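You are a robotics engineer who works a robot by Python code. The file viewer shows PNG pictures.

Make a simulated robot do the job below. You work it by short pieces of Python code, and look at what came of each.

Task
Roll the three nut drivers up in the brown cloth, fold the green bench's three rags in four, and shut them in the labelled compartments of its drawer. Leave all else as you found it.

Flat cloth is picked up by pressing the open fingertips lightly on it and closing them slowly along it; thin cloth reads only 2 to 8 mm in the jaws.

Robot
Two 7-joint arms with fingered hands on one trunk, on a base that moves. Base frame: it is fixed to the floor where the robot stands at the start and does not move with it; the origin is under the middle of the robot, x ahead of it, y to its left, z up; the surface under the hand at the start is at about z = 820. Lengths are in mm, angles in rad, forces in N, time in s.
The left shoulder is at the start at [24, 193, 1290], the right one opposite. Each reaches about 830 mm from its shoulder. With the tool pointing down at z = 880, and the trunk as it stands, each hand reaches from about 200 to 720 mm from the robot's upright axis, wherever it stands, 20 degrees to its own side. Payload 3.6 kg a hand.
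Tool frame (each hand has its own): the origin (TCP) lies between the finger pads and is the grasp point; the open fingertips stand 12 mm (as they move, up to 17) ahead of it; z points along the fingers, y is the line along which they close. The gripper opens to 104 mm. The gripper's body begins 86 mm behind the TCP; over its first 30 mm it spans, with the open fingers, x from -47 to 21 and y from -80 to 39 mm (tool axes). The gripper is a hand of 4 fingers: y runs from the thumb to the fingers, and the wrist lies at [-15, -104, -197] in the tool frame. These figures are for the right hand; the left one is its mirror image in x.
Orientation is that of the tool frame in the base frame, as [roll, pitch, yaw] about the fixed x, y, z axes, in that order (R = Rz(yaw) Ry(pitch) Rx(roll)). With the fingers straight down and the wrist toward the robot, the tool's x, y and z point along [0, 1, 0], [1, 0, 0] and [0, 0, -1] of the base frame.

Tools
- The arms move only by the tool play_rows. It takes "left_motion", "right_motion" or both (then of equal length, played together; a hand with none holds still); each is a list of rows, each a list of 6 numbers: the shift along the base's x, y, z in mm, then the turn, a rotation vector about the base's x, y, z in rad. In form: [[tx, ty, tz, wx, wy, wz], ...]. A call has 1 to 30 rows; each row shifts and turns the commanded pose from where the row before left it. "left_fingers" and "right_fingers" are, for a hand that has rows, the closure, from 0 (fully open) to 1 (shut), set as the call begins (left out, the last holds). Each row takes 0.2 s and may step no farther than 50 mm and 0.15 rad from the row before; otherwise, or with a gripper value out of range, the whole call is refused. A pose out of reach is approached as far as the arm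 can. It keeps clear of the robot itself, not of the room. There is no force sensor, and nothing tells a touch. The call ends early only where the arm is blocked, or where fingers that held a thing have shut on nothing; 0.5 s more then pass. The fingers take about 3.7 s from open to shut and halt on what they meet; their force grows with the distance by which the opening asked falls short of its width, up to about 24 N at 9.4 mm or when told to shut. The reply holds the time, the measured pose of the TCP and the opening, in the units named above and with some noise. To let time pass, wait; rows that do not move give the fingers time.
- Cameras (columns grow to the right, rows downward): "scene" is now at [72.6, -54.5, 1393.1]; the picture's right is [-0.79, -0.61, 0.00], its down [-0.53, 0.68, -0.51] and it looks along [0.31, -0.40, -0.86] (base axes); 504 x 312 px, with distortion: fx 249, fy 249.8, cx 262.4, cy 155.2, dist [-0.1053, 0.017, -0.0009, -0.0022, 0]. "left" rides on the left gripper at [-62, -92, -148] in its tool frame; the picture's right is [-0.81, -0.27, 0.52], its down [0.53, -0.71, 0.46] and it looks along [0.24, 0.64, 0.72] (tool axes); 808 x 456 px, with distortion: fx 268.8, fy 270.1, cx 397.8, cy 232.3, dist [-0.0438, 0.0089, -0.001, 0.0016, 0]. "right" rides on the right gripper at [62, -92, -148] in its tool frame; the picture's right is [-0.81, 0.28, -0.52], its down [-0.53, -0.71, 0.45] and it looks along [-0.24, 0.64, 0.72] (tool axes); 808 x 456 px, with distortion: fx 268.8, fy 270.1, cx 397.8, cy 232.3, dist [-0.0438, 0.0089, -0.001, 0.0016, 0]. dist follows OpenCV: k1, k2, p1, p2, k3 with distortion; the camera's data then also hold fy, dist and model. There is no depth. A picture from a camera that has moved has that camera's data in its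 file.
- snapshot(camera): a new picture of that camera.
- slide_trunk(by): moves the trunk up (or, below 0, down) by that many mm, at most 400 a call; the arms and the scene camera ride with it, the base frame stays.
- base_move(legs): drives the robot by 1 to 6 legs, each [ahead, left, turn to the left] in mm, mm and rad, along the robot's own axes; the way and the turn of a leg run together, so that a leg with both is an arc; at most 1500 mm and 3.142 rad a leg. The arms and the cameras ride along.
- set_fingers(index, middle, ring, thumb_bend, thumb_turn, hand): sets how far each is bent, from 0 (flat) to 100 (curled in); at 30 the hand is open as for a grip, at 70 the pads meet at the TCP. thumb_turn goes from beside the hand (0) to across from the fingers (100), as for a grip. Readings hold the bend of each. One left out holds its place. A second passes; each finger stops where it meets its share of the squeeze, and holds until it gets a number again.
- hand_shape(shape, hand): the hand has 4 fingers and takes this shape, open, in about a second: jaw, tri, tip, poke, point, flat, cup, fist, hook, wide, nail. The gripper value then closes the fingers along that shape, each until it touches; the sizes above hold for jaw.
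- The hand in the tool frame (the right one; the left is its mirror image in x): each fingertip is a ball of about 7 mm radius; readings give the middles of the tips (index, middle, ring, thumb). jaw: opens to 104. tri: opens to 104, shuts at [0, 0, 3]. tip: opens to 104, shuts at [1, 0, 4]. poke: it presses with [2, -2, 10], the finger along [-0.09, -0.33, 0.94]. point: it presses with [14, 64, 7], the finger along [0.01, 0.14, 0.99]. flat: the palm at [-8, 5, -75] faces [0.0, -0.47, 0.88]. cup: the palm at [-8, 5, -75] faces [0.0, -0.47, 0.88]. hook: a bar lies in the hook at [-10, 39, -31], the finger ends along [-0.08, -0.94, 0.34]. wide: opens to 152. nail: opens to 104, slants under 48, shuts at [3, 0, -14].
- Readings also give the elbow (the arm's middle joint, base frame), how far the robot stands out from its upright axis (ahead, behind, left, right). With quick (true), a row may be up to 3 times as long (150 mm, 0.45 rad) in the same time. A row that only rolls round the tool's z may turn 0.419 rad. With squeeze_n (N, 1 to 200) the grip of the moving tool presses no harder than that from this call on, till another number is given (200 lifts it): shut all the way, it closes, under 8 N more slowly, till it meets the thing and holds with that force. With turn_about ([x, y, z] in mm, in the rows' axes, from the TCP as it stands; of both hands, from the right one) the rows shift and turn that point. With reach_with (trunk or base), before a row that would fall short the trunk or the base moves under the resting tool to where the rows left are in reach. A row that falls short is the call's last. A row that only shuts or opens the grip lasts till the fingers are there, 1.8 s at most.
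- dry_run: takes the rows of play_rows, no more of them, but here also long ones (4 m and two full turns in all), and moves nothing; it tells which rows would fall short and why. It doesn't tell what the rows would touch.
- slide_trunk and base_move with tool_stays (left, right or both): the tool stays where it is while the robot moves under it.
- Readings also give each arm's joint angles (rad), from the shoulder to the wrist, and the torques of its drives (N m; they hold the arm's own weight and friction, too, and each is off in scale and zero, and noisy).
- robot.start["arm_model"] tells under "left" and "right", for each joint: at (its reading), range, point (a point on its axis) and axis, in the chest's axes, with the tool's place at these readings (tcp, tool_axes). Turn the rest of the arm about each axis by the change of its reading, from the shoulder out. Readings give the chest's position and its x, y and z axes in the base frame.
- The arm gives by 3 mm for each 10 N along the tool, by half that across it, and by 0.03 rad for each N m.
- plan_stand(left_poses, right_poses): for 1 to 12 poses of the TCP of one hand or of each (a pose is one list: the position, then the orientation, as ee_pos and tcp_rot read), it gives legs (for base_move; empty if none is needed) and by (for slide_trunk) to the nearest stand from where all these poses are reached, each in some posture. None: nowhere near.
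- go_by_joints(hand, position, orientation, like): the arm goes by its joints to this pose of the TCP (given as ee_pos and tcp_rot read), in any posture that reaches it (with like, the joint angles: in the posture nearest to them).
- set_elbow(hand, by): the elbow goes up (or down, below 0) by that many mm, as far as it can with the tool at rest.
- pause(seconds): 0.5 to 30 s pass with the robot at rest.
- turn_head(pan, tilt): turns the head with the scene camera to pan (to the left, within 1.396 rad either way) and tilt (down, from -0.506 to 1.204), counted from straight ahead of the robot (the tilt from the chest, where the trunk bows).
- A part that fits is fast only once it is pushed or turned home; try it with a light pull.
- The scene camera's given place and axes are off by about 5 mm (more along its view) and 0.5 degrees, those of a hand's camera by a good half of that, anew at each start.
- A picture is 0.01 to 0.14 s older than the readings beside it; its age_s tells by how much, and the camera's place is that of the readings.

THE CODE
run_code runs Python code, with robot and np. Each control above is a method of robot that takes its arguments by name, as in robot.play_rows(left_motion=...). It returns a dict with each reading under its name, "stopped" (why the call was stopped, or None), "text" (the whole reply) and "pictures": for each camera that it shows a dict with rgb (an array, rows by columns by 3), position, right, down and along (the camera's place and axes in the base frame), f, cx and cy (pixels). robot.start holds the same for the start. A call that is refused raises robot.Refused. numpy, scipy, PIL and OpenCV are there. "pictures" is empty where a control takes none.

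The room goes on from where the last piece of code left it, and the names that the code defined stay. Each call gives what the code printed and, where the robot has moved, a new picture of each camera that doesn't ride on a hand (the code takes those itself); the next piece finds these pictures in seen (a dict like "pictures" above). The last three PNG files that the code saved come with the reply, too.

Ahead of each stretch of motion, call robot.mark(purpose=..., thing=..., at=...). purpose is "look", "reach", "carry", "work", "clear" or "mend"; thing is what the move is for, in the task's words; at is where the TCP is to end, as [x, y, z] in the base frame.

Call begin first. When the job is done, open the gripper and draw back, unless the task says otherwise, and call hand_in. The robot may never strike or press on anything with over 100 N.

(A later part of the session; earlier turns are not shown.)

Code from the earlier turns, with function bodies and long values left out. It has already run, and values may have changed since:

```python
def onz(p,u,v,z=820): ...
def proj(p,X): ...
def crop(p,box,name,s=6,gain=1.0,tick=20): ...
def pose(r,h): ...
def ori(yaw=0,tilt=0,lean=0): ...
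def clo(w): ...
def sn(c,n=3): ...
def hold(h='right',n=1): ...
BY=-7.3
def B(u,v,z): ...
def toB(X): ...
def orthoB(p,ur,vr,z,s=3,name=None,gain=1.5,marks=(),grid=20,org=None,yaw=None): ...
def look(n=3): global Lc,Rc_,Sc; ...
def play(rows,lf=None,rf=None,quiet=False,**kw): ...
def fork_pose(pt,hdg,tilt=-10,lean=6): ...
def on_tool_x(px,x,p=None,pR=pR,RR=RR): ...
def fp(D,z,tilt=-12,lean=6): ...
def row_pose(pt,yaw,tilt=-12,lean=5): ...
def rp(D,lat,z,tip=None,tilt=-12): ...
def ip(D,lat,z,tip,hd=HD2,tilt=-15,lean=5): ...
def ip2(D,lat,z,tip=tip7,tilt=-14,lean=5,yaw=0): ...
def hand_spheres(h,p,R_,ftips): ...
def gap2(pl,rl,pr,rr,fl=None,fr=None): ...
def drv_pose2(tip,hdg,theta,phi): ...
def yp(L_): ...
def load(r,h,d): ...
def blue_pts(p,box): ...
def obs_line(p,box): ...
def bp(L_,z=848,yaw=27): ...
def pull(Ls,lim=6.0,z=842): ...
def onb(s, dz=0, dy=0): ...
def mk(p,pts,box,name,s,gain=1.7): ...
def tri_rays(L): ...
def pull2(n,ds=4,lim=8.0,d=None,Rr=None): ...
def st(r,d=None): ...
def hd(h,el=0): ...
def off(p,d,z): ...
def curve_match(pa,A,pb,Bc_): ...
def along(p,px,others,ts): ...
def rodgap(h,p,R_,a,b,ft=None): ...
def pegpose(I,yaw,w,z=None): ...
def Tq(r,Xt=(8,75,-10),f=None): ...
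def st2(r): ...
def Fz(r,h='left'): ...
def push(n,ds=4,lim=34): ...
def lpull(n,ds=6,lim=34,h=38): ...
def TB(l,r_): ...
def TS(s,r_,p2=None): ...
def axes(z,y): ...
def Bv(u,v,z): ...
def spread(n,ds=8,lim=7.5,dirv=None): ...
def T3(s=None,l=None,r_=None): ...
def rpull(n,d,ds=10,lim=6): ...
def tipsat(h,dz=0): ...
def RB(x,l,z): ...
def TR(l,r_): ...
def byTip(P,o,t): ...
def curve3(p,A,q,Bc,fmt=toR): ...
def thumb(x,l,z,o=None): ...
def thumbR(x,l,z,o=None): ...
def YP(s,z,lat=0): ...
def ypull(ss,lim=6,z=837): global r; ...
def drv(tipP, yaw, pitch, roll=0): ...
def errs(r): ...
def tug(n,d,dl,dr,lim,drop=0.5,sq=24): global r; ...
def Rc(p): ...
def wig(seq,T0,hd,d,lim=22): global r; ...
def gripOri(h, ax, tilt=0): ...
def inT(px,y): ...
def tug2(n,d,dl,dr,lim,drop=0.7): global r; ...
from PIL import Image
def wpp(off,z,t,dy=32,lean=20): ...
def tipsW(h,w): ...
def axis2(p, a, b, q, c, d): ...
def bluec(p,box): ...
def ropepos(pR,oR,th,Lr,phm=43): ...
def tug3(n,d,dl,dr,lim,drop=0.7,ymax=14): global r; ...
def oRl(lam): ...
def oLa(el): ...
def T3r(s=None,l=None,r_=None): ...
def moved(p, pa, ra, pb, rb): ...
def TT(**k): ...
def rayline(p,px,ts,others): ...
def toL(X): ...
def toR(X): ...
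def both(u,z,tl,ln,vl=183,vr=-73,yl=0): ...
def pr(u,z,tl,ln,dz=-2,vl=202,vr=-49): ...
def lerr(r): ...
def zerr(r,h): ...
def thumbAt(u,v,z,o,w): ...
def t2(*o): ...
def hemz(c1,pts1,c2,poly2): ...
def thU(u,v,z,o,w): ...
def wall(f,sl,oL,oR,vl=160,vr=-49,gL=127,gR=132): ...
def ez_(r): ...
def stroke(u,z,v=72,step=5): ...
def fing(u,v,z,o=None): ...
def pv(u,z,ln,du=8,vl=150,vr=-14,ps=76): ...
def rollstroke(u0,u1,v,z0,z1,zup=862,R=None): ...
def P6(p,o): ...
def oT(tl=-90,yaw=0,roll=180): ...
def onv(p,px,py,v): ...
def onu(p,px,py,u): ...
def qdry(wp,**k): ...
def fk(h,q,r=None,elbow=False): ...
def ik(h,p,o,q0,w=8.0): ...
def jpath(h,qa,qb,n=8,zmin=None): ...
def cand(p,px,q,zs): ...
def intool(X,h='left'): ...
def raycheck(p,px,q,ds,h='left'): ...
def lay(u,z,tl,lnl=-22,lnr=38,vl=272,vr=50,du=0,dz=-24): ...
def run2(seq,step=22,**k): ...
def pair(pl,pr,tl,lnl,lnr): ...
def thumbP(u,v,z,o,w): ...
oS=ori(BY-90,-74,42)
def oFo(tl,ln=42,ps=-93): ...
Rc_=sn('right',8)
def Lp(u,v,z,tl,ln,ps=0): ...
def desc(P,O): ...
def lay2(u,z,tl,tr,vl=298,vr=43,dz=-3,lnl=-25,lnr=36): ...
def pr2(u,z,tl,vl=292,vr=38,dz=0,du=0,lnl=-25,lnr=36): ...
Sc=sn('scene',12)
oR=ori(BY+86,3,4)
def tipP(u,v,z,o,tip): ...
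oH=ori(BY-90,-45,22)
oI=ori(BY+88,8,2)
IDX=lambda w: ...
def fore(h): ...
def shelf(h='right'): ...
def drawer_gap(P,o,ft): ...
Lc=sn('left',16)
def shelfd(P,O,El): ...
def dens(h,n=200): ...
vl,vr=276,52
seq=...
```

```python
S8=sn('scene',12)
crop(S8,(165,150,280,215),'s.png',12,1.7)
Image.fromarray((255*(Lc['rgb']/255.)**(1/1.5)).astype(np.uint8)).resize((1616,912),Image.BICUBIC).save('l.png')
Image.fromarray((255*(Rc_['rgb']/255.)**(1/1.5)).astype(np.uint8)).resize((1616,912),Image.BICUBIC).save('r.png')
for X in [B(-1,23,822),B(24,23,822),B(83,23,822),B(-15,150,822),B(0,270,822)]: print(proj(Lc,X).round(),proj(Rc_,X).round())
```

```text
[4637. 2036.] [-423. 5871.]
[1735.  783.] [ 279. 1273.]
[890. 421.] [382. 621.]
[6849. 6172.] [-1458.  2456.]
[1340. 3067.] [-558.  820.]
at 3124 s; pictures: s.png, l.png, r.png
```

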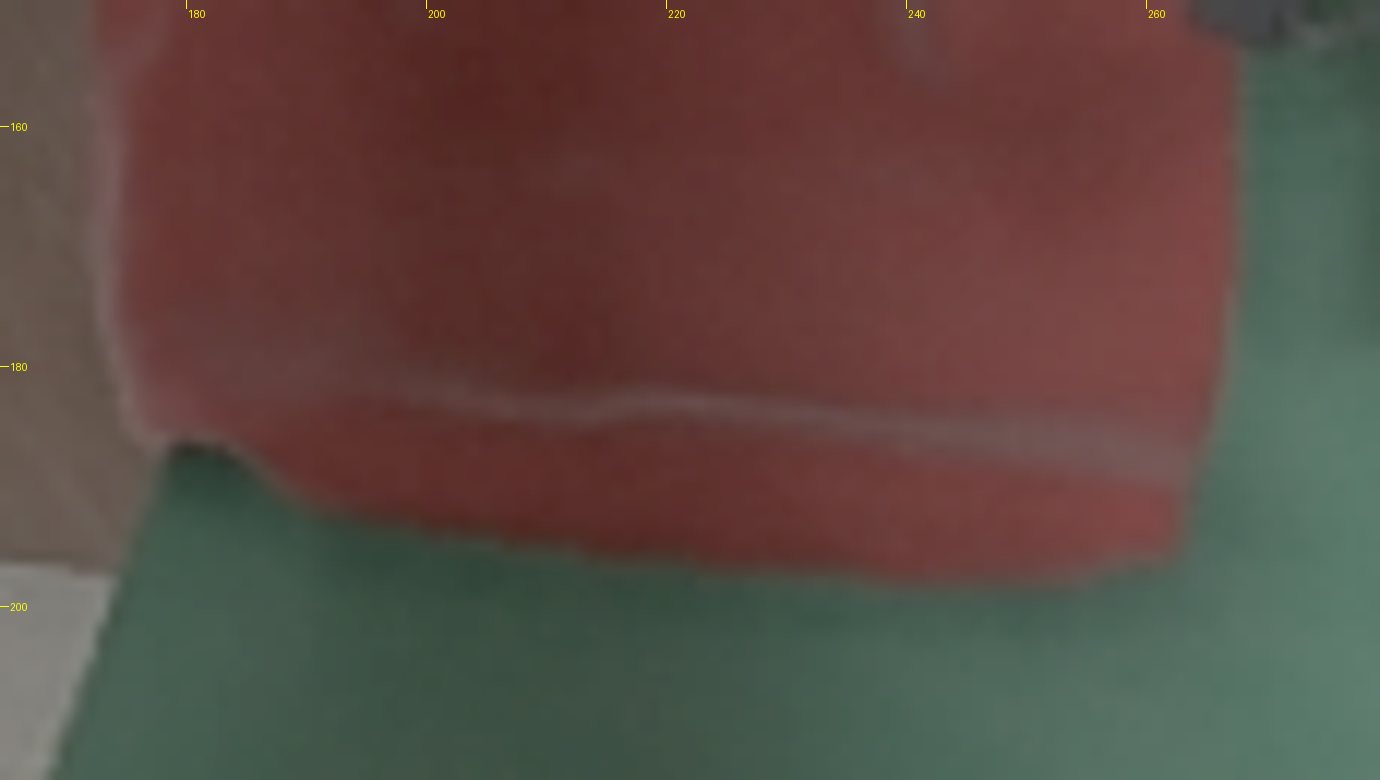

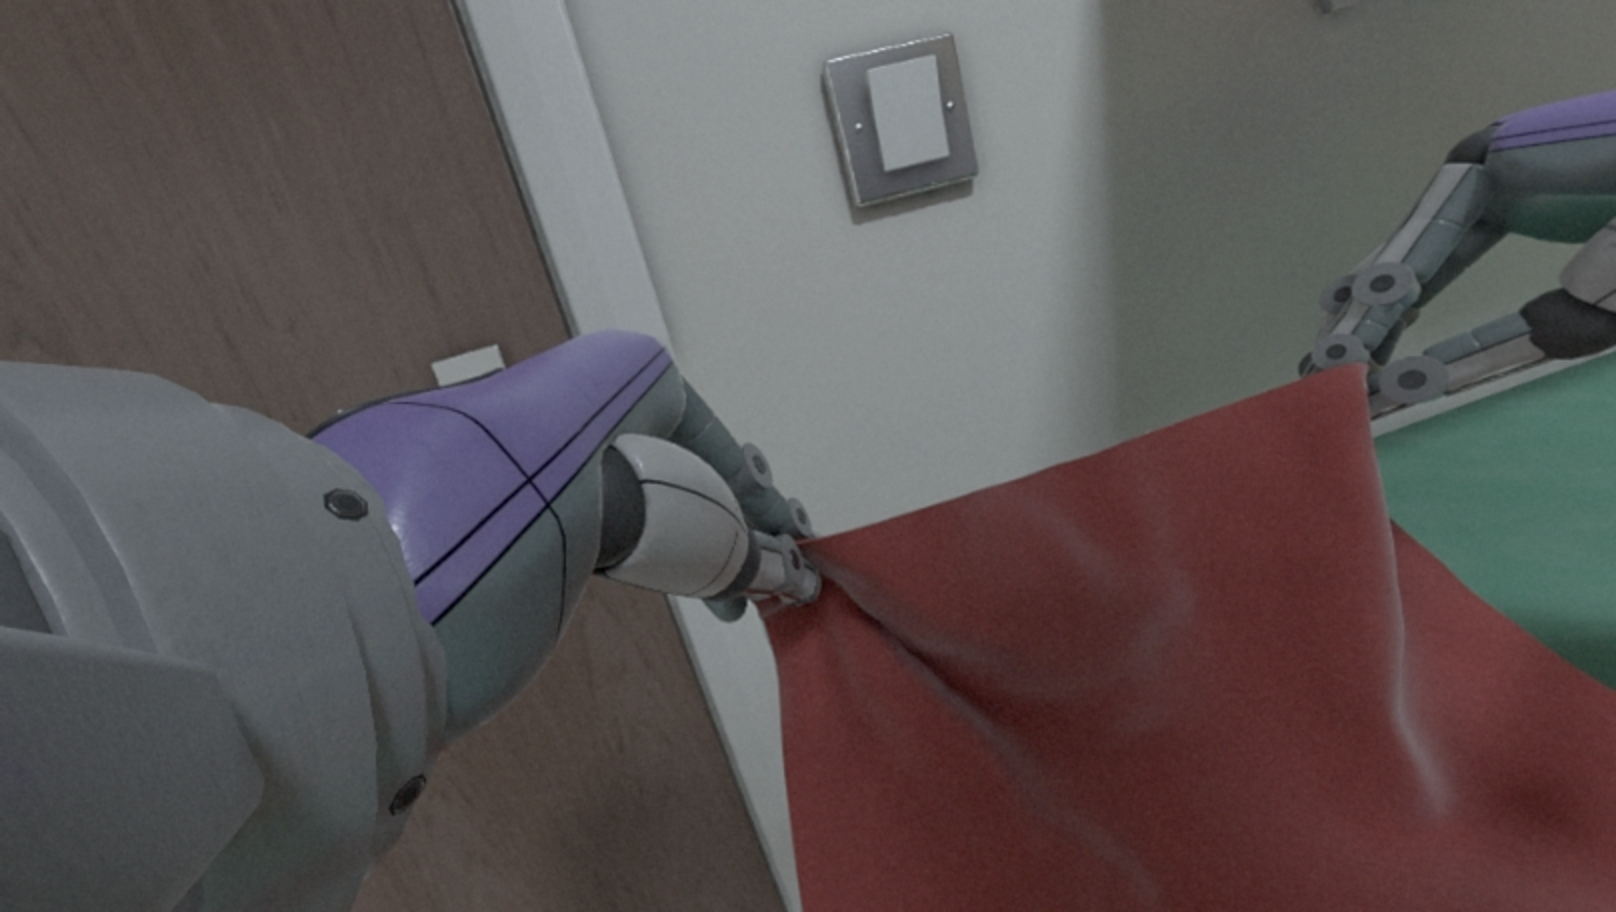

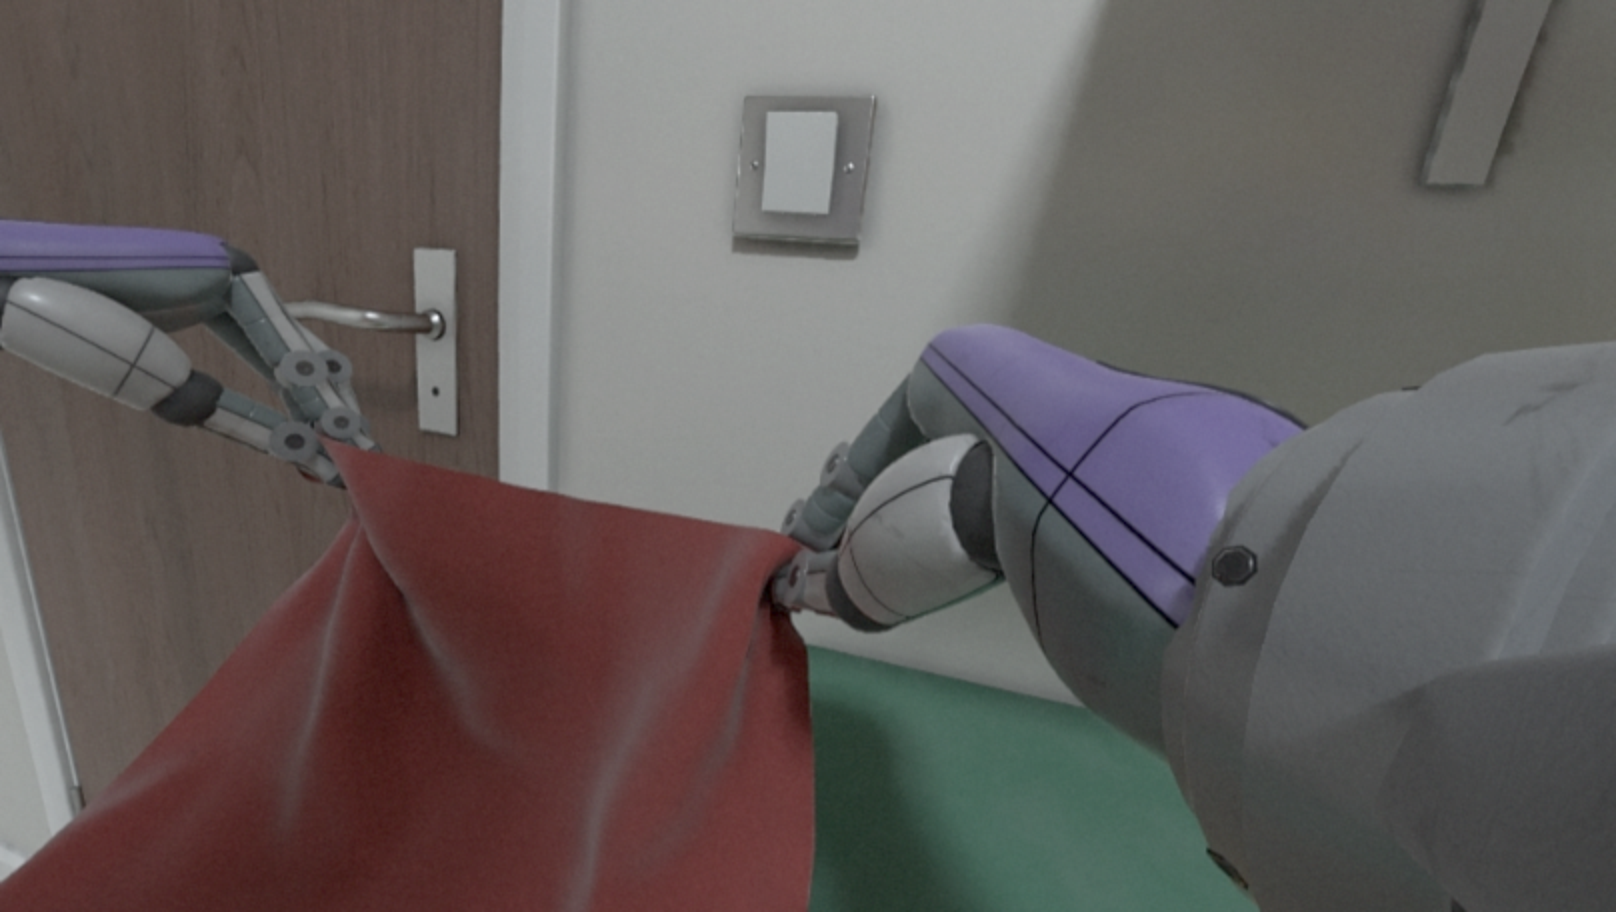

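```python
robot.mark(purpose='work',thing='red rag',at=B(204,276,950).tolist())
run2([lay2(204,950,-38,-38,vl,vr)],step=12)
S8=sn('scene',12)
crop(S8,(165,120,280,215),'s.png',10,1.7)
orthoB(S8,(-60,200),(-10,330),822,3,'o.png')
```

```text
True every row is in reach
left pos [725.2 236.2 951. ] err [-0.1  1.   1. ] rerr [-0.3 -0.3 -0.1] w 0.0 bend [67.0, 71.0, 72.0, 70.0, 100.0] elbow [284.0, 379.0, 1132.0]
right pos [694.7  14.1 948.1] err [-2.2  1.   1.1] rerr [-0.3  0.2 -0. ] w 0.0 bend [70.0, 71.0, 72.0, 70.0, 100.0] elbow [269.0, -254.0, 1039.0]
["left joints allow a turn about the tool's z of: [0.349, -2.618]", "right joints allow a turn about the tool's z of: [3.142, -1.745]"]
at 3126 s; pictures: scene, s.png, o.png
```

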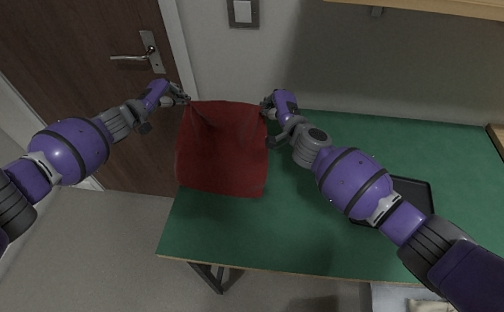

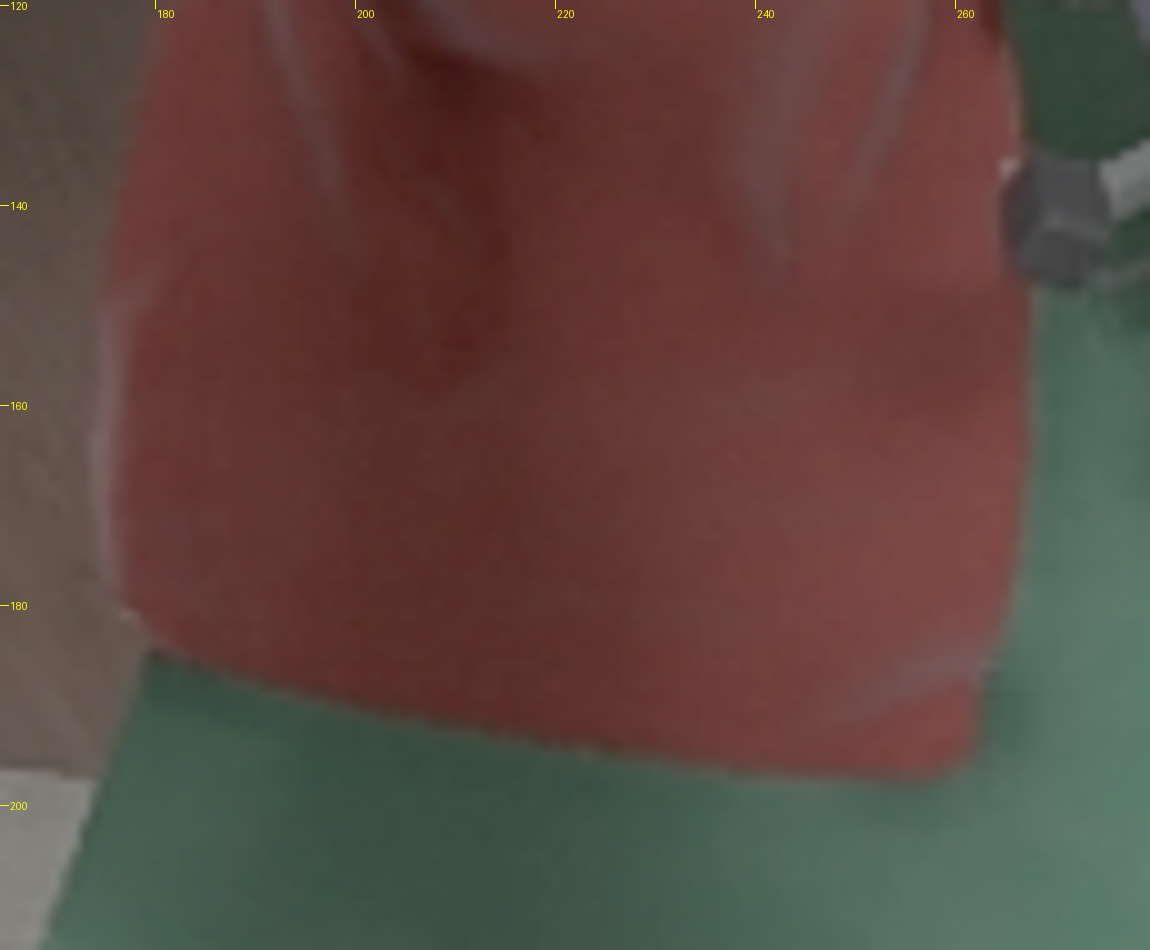

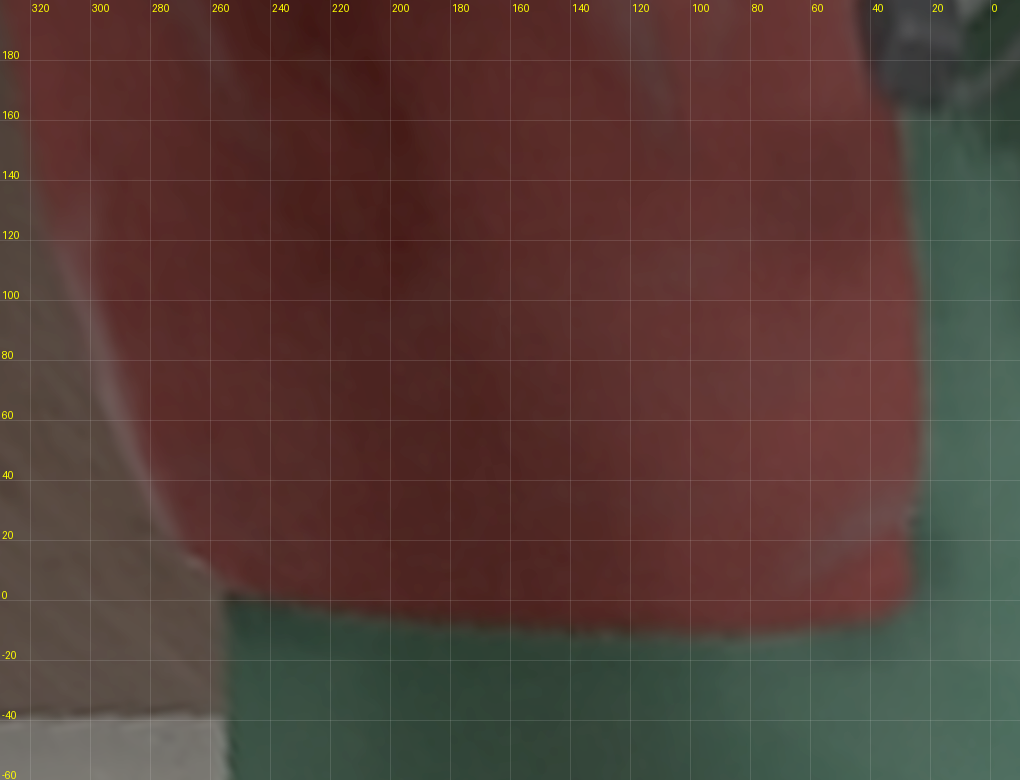

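```python
robot.mark(purpose='work',thing='red rag',at=B(226,52,941).tolist())
run2([pr2(208,944,-38,vl,vr+1,dz=-3,du=18)],step=10)
S8=sn('scene',12)
orthoB(S8,(-60,200),(-10,330),822,3,'o.png')
```

```text
True every row is in reach
left pos [729.2 235.7 944.5] err [-0.1  1.   0.5] rerr [-0.3 -0.2 -0.1] w 0.0 bend [67.0, 71.0, 72.0, 70.0, 100.0] elbow [289.0, 372.0, 1129.0]
right pos [717.   11.6 942.3] err [-1.8  0.3  1.3] rerr [-0.3  0.2 -0.1] w 0.0 bend [70.0, 71.0, 72.0, 70.0, 100.0] elbow [280.0, -236.0, 1043.0]
["left joints allow a turn about the tool's z of: [0.349, -2.443]", "right joints allow a turn about the tool's z of: [2.618, -1.222]"]
at 3127 s; pictures: scene, o.png
```

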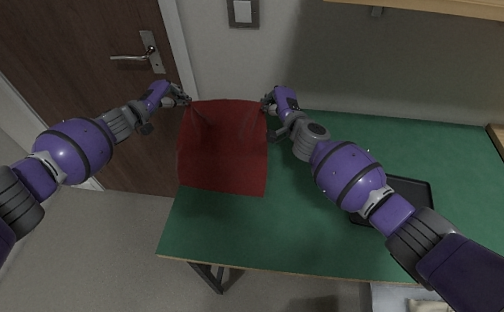

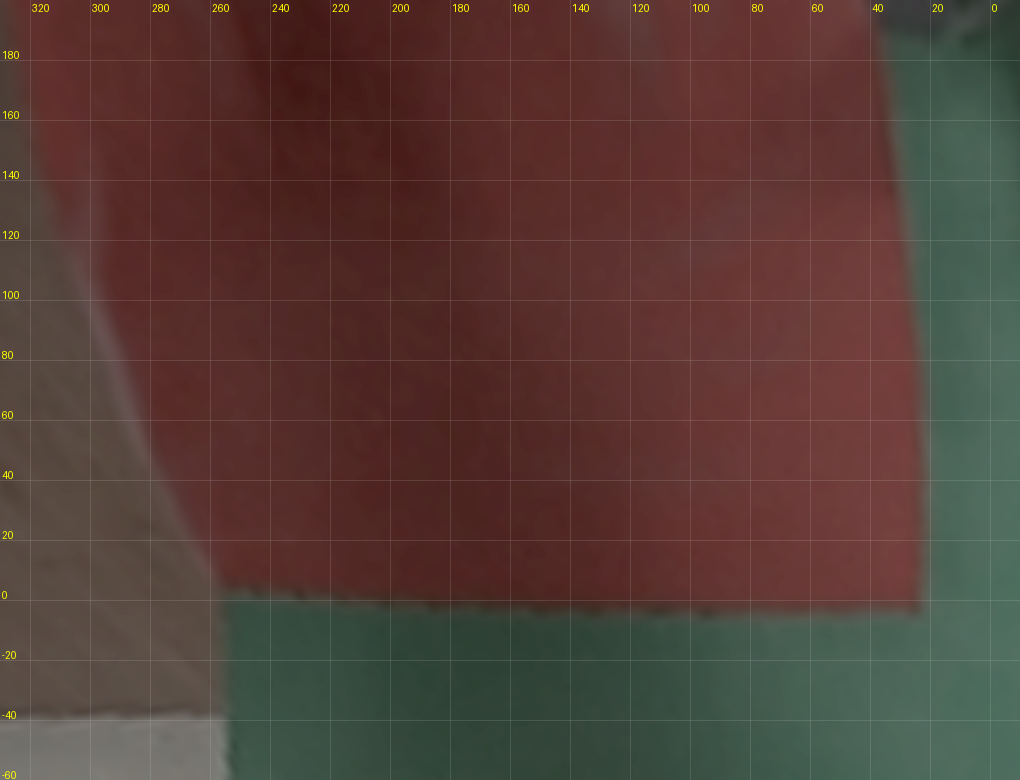

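```python
robot.mark(purpose='work',thing='red rag',at=B(18,273,836).tolist())
seq=[pr2(168,936,-38,275,51,du=4),pr2(117,916,-38,274,50),pr2(68,889,-38,273,49,du=-3),pr2(42,868,-38,273,49,du=-5),pr2(24,848,-38,273,49,dz=2,du=-6)]
run2(seq,step=18)
look(4)
print(fore('left'),fore('right'))
crop(Sc,(140,110,320,230),'s.png',6,1.6)
crop(Lc,(330,150,808,456),'l.png',3,1.6)
crop(Rc_,(60,160,540,456),'r.png',3,1.6)
```

```text
True every row is in reach
left pos [546.5 255.8 849.2] err [0.1 0.7 1.2] rerr [-0.3 -0.3 -0.1] w 0.0 bend [67.0, 71.0, 72.0, 70.0, 100.0] elbow [128.0, 418.0, 1070.0]
right pos [510.   34.6 851.3] err [-2.   0.9  1.3] rerr [-0.3 -0.4  0. ] w 0.0 bend [70.0, 71.0, 72.0, 70.0, 100.0] elbow [94.0, -238.0, 974.0]
["left joints allow a turn about the tool's z of: [4.538, -4.538]", "right joints allow a turn about the tool's z of: [0.524, -2.793]"]
152 85
at 3131 s; pictures: scene, s.png, l.png, r.png
```

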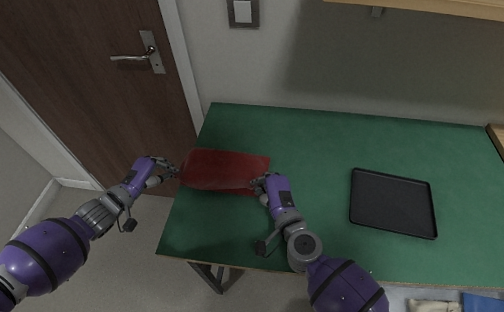

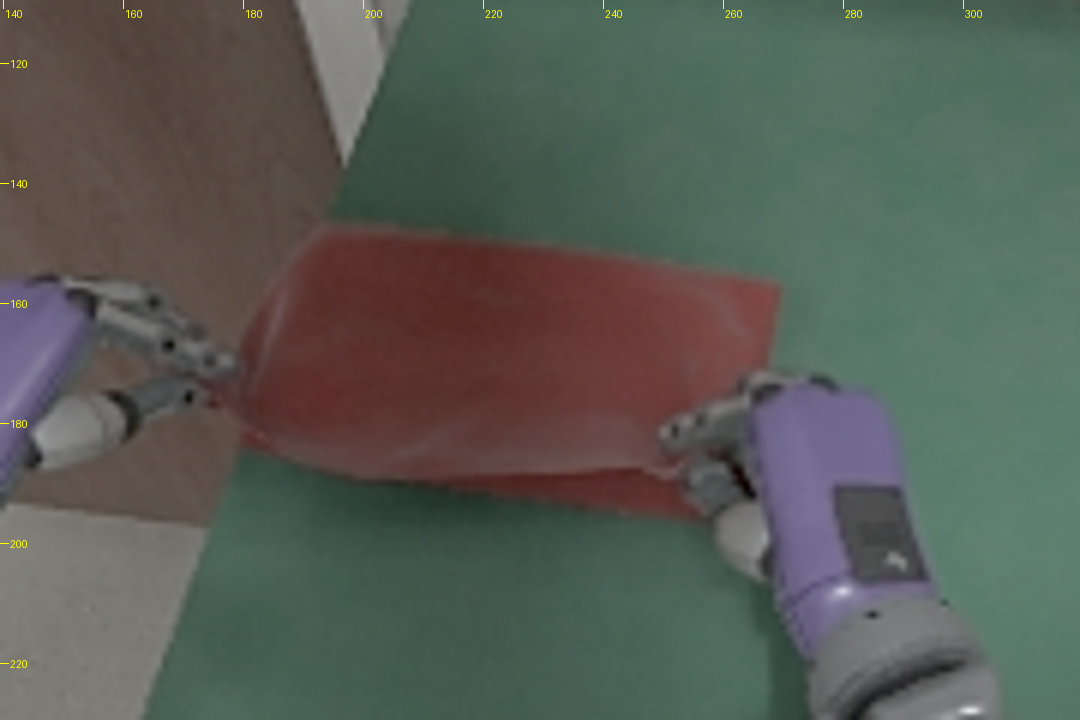

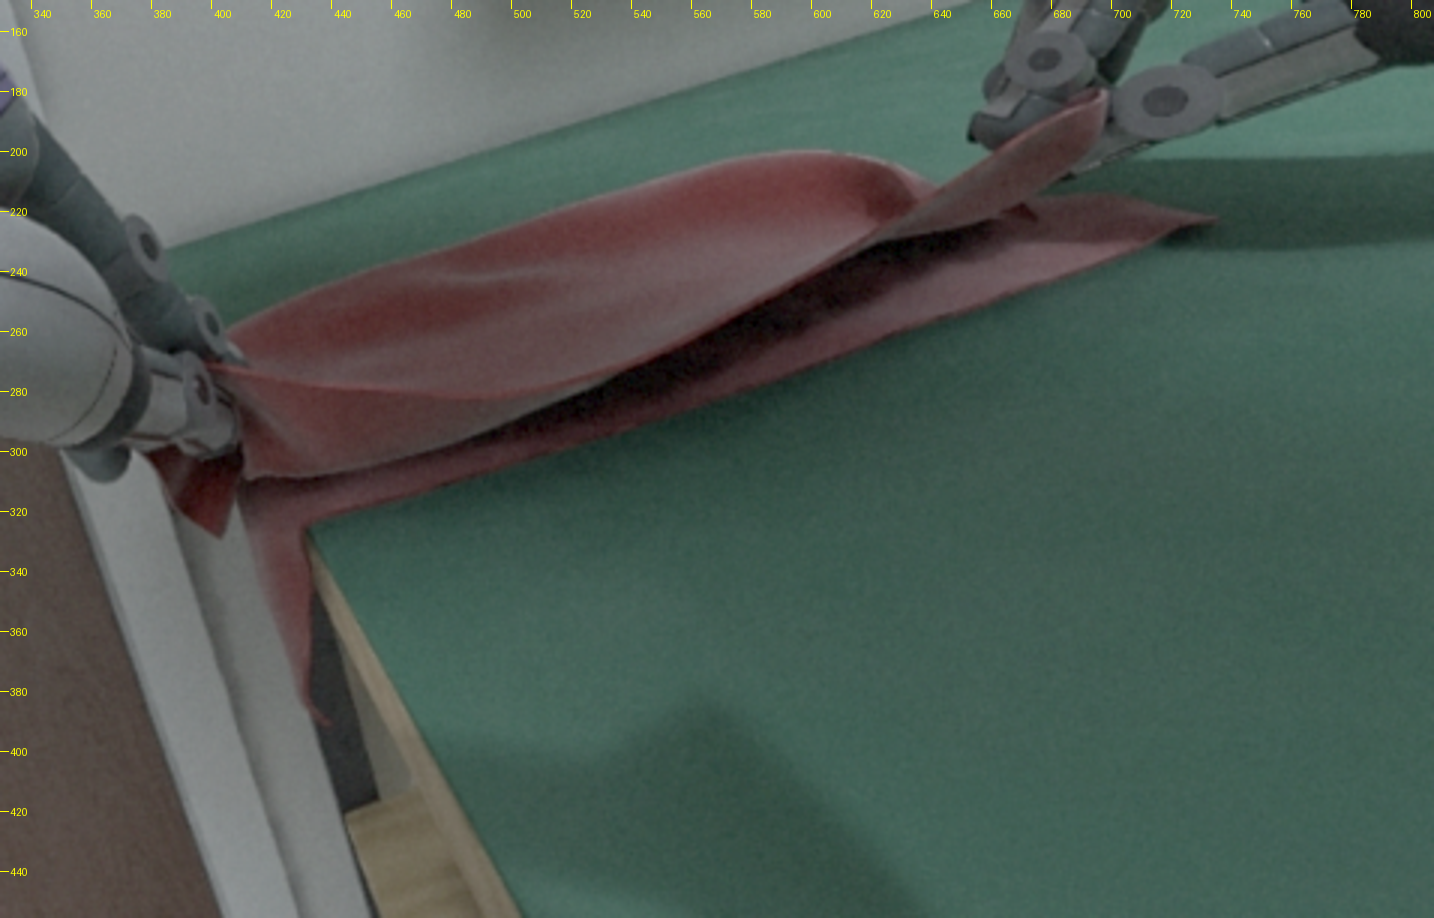

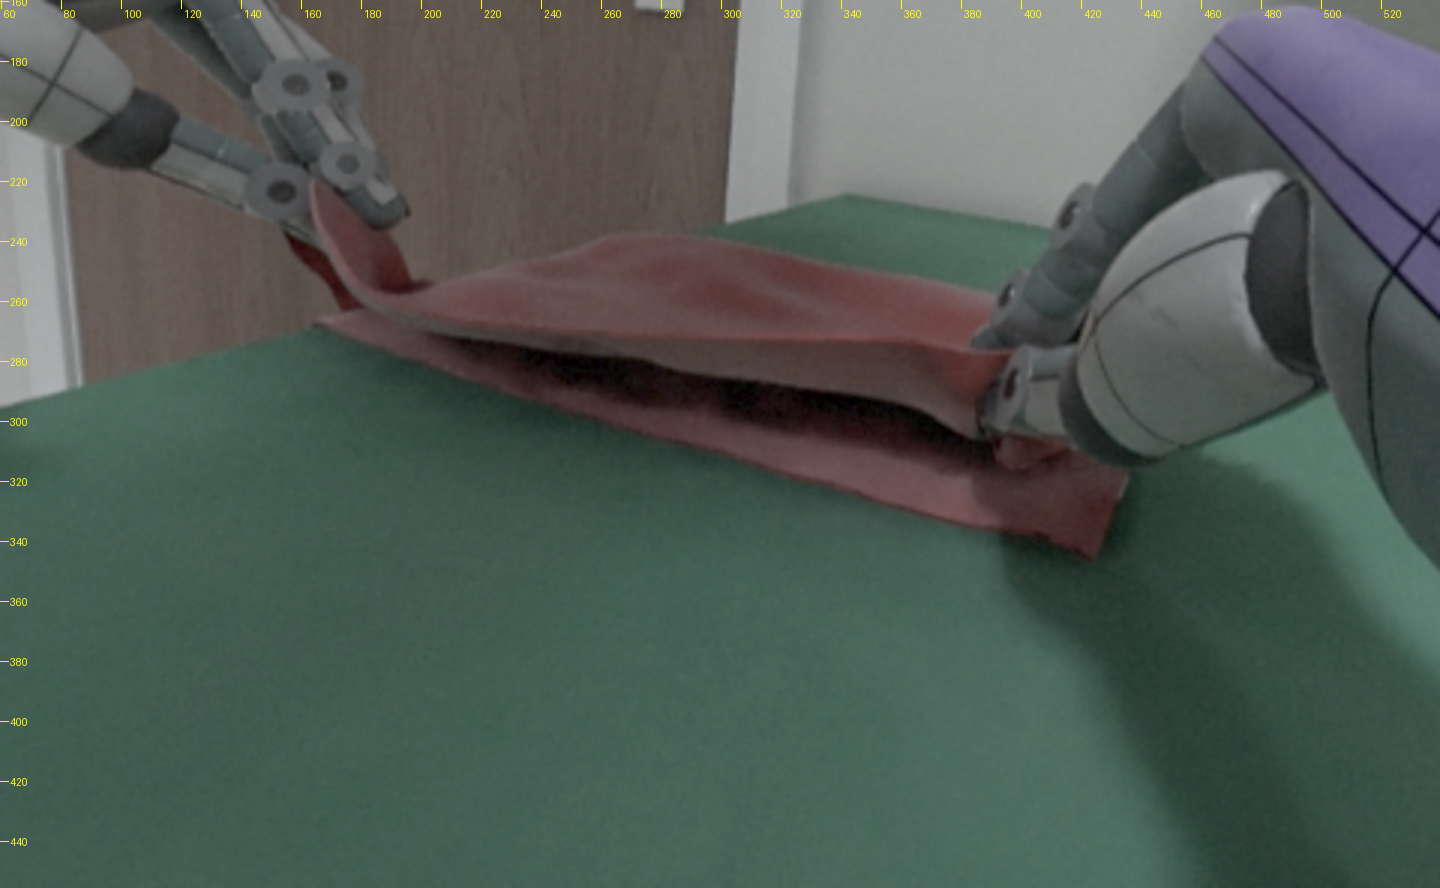

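```python
print([toB(onz(Sc,*p,830)).round().tolist() for p in [(193,147),(230,150),(269,157)]])
robot.mark(purpose='work',thing='red rag',at=B(23,273,837).tolist())
a=(B(23,273,837),ori(BY,-38,-25)); b=(B(15,48,841),ori(BY,-34,36))
run2([(a,b)],step=8)
print(fore('left'),fore('right'))
robot.mark(purpose='clear',thing='red rag',at=B(-30,300,890).tolist())
play(hold(['left','right'],8),lf=clo(36),rf=clo(36))
look(4)
crop(Sc,(140,110,320,230),'s.png',6,1.6)
crop(Lc,(330,150,808,456),'l.png',3,1.6)
crop(Rc_,(60,160,540,456),'r.png',3,1.6)
```

```text
[[132.0, 255.0, 830.0], [135.0, 141.0, 830.0], [124.0, 22.0, 830.0]]
True every row is in reach
left pos [545.2 256.1 837.6] err [-0.2  0.8  0.6] rerr [-0.3 -0.3 -0.1] w 0.0 bend [67.0, 71.0, 72.0, 70.0, 100.0] elbow [130.0, 413.0, 1065.0]
right pos [507.4  33.5 843. ] err [-1.5  0.4  2. ] rerr [-0.4 -0.2 -0.1] w 0.0 bend [70.0, 71.0, 72.0, 70.0, 100.0] elbow [101.0, -247.0, 976.0]
["left joints allow a turn about the tool's z of: [4.538, -4.538]", "right joints allow a turn about the tool's z of: [0.524, -2.793]"]
145 90
left pos [545.2 256.  837.5] err [-0.2  0.7  0.5] rerr [-0.3 -0.2 -0.1] w 35.8 bend [56.0, 56.0, 56.0, 56.0, 100.0] elbow [130.0, 413.0, 1065.0]
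right pos [508.5  33.2 845.4] err [-0.4  0.1  4.4] rerr [-0.1 -0.3 -0.1] w 36.4 bend [56.0, 56.0, 56.0, 54.0, 100.0] elbow [102.0, -248.0, 976.0]
["left joints allow a turn about the tool's z of: [4.538, -4.538]", "right joints allow a turn about the tool's z of: [0.524, -2.793]"]
at 3135 s; pictures: scene, s.png, l.png, r.png
```

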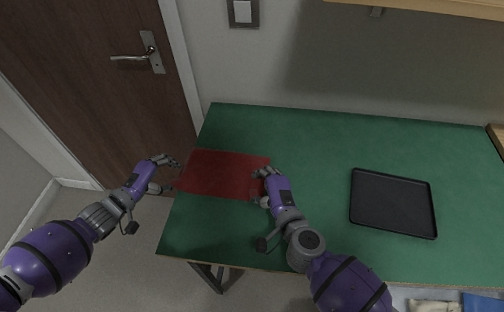

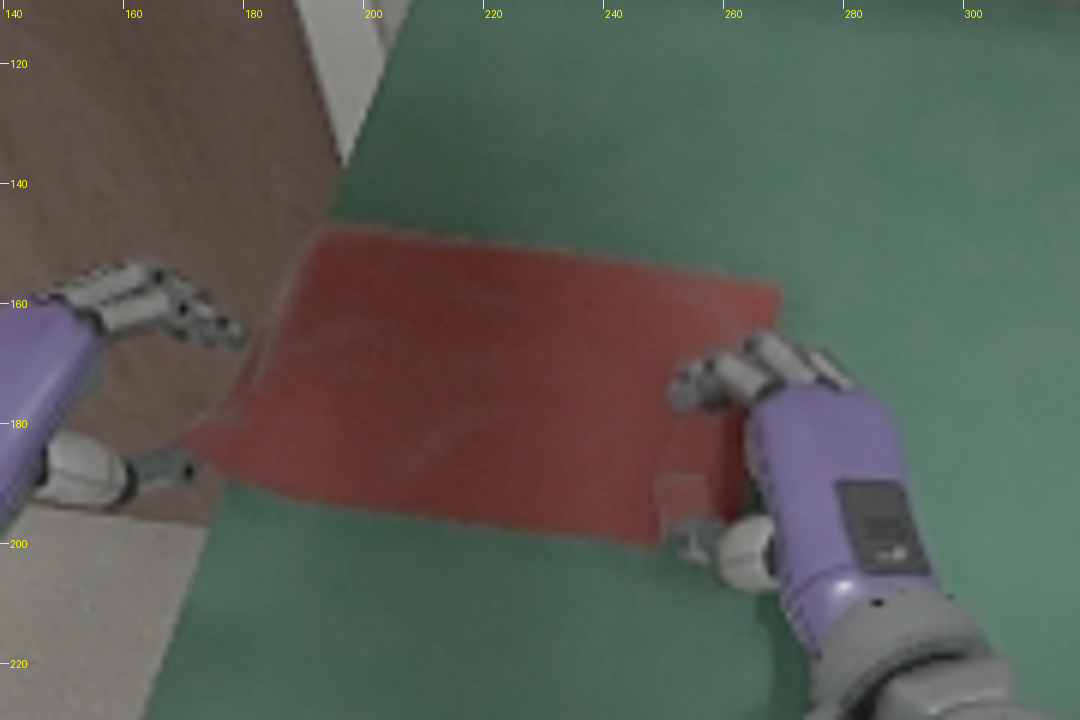

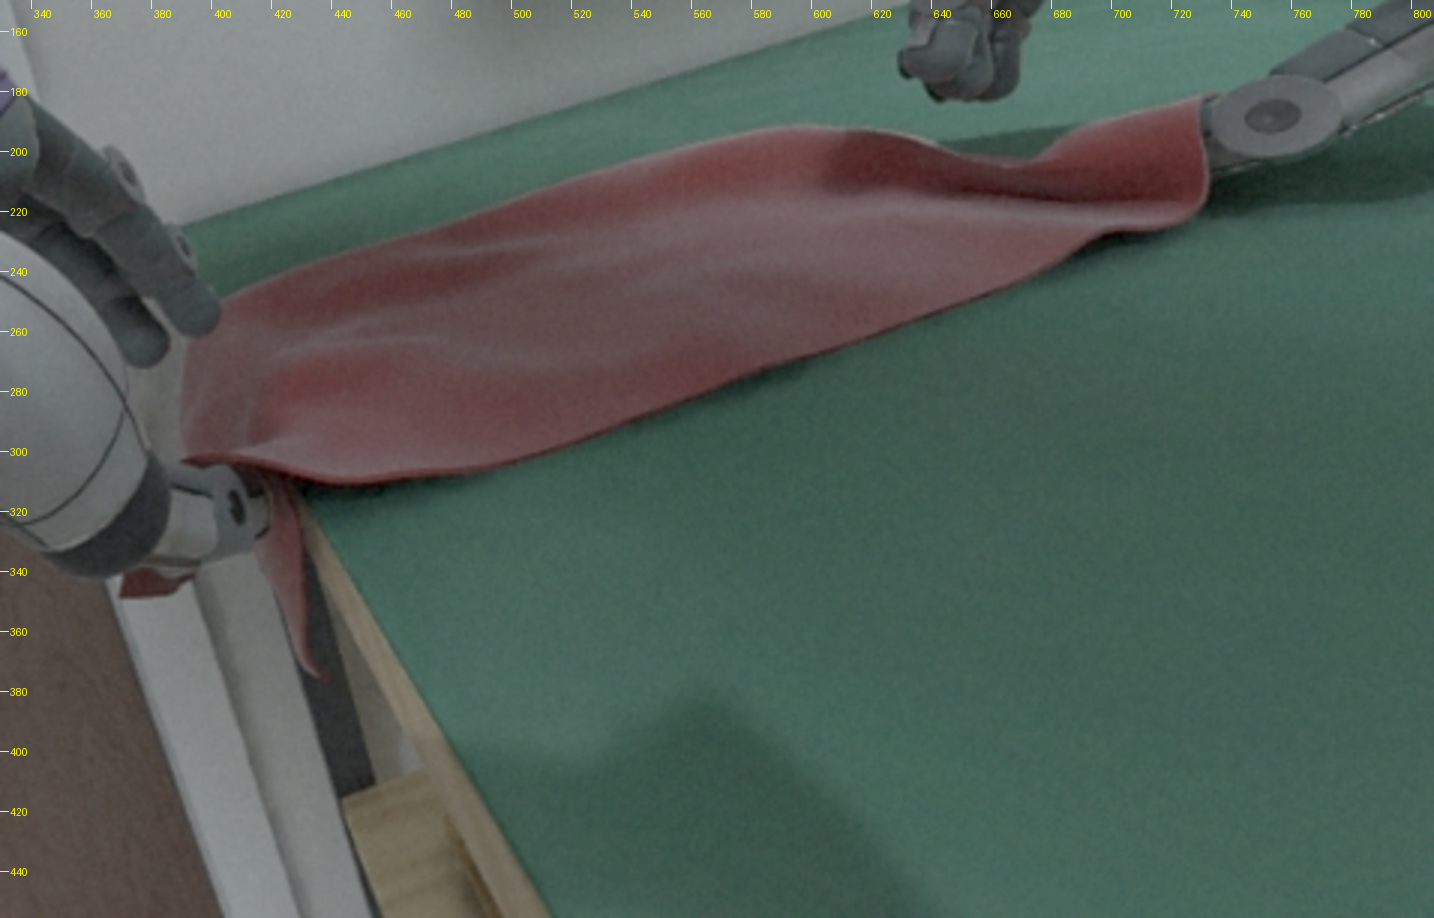

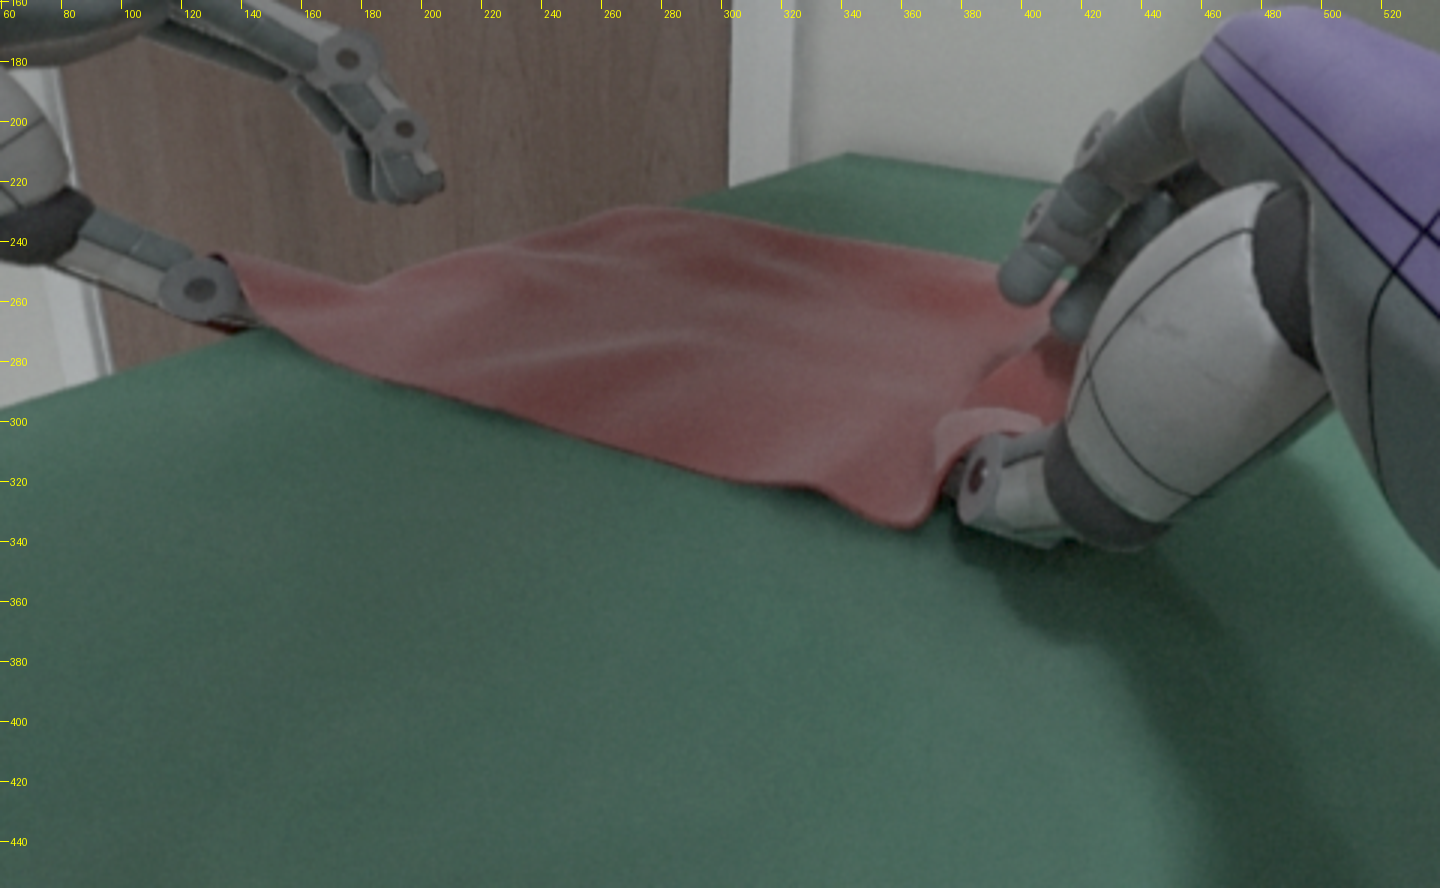

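```python
robot.mark(purpose='clear',thing='red rag',at=B(0,325,850).tolist())
seq=[((B(14,292,837),ori(BY,-38,-25)),(B(6,26,846),ori(BY,-33,36))),
     ((B(5,320,842),ori(BY,-38,-25)),(B(-4,-2,856),ori(BY,-30,36))),
     ((B(0,345,855),ori(BY,-38,-25)),(B(-8,-30,880),ori(BY+5,-25,34)))]
run2(seq,step=14)
look(4)
crop(Lc,(330,150,808,456),'l.png',3,1.6)
crop(Rc_,(60,160,540,456),'r.png',3,1.6)
orthoB(Sc,(-60,200),(-10,330),822,3,'o.png')
print(desc(B(0,0,0),oS),desc(B(0,0,0),oR),desc(B(0,0,0),oH),desc(B(0,0,0),oI))
```

```text
True every row is in reach
left pos [531.4 330.6 856.3] err [-0.3  1.   1.3] rerr [-0.3 -0.3 -0.1] w 35.8 bend [56.0, 56.0, 56.0, 56.0, 100.0] elbow [124.0, 443.0, 1099.0]
right pos [474.  -40.9 881.3] err [-2.2  0.4  1.3] rerr [-0.4 -0.1 -0.2] w 37.2 bend [56.0, 56.0, 56.0, 56.0, 100.0] elbow [123.0, -372.0, 1031.0]
["left joints allow a turn about the tool's z of: [4.712, -4.189]", "right joints allow a turn about the tool's z of: [2.269, -5.061]"]
(array([0., 0., 0.]), array([-90., -74.,  42.])) (array([0., 0., 0.]), array([86.,  3.,  4.])) (array([0., 0., 0.]), array([-90., -45.,  22.])) (array([0., 0., 0.]), array([88.,  8.,  2.]))
at 3137 s; pictures: scene, l.png, r.png, o.png
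```

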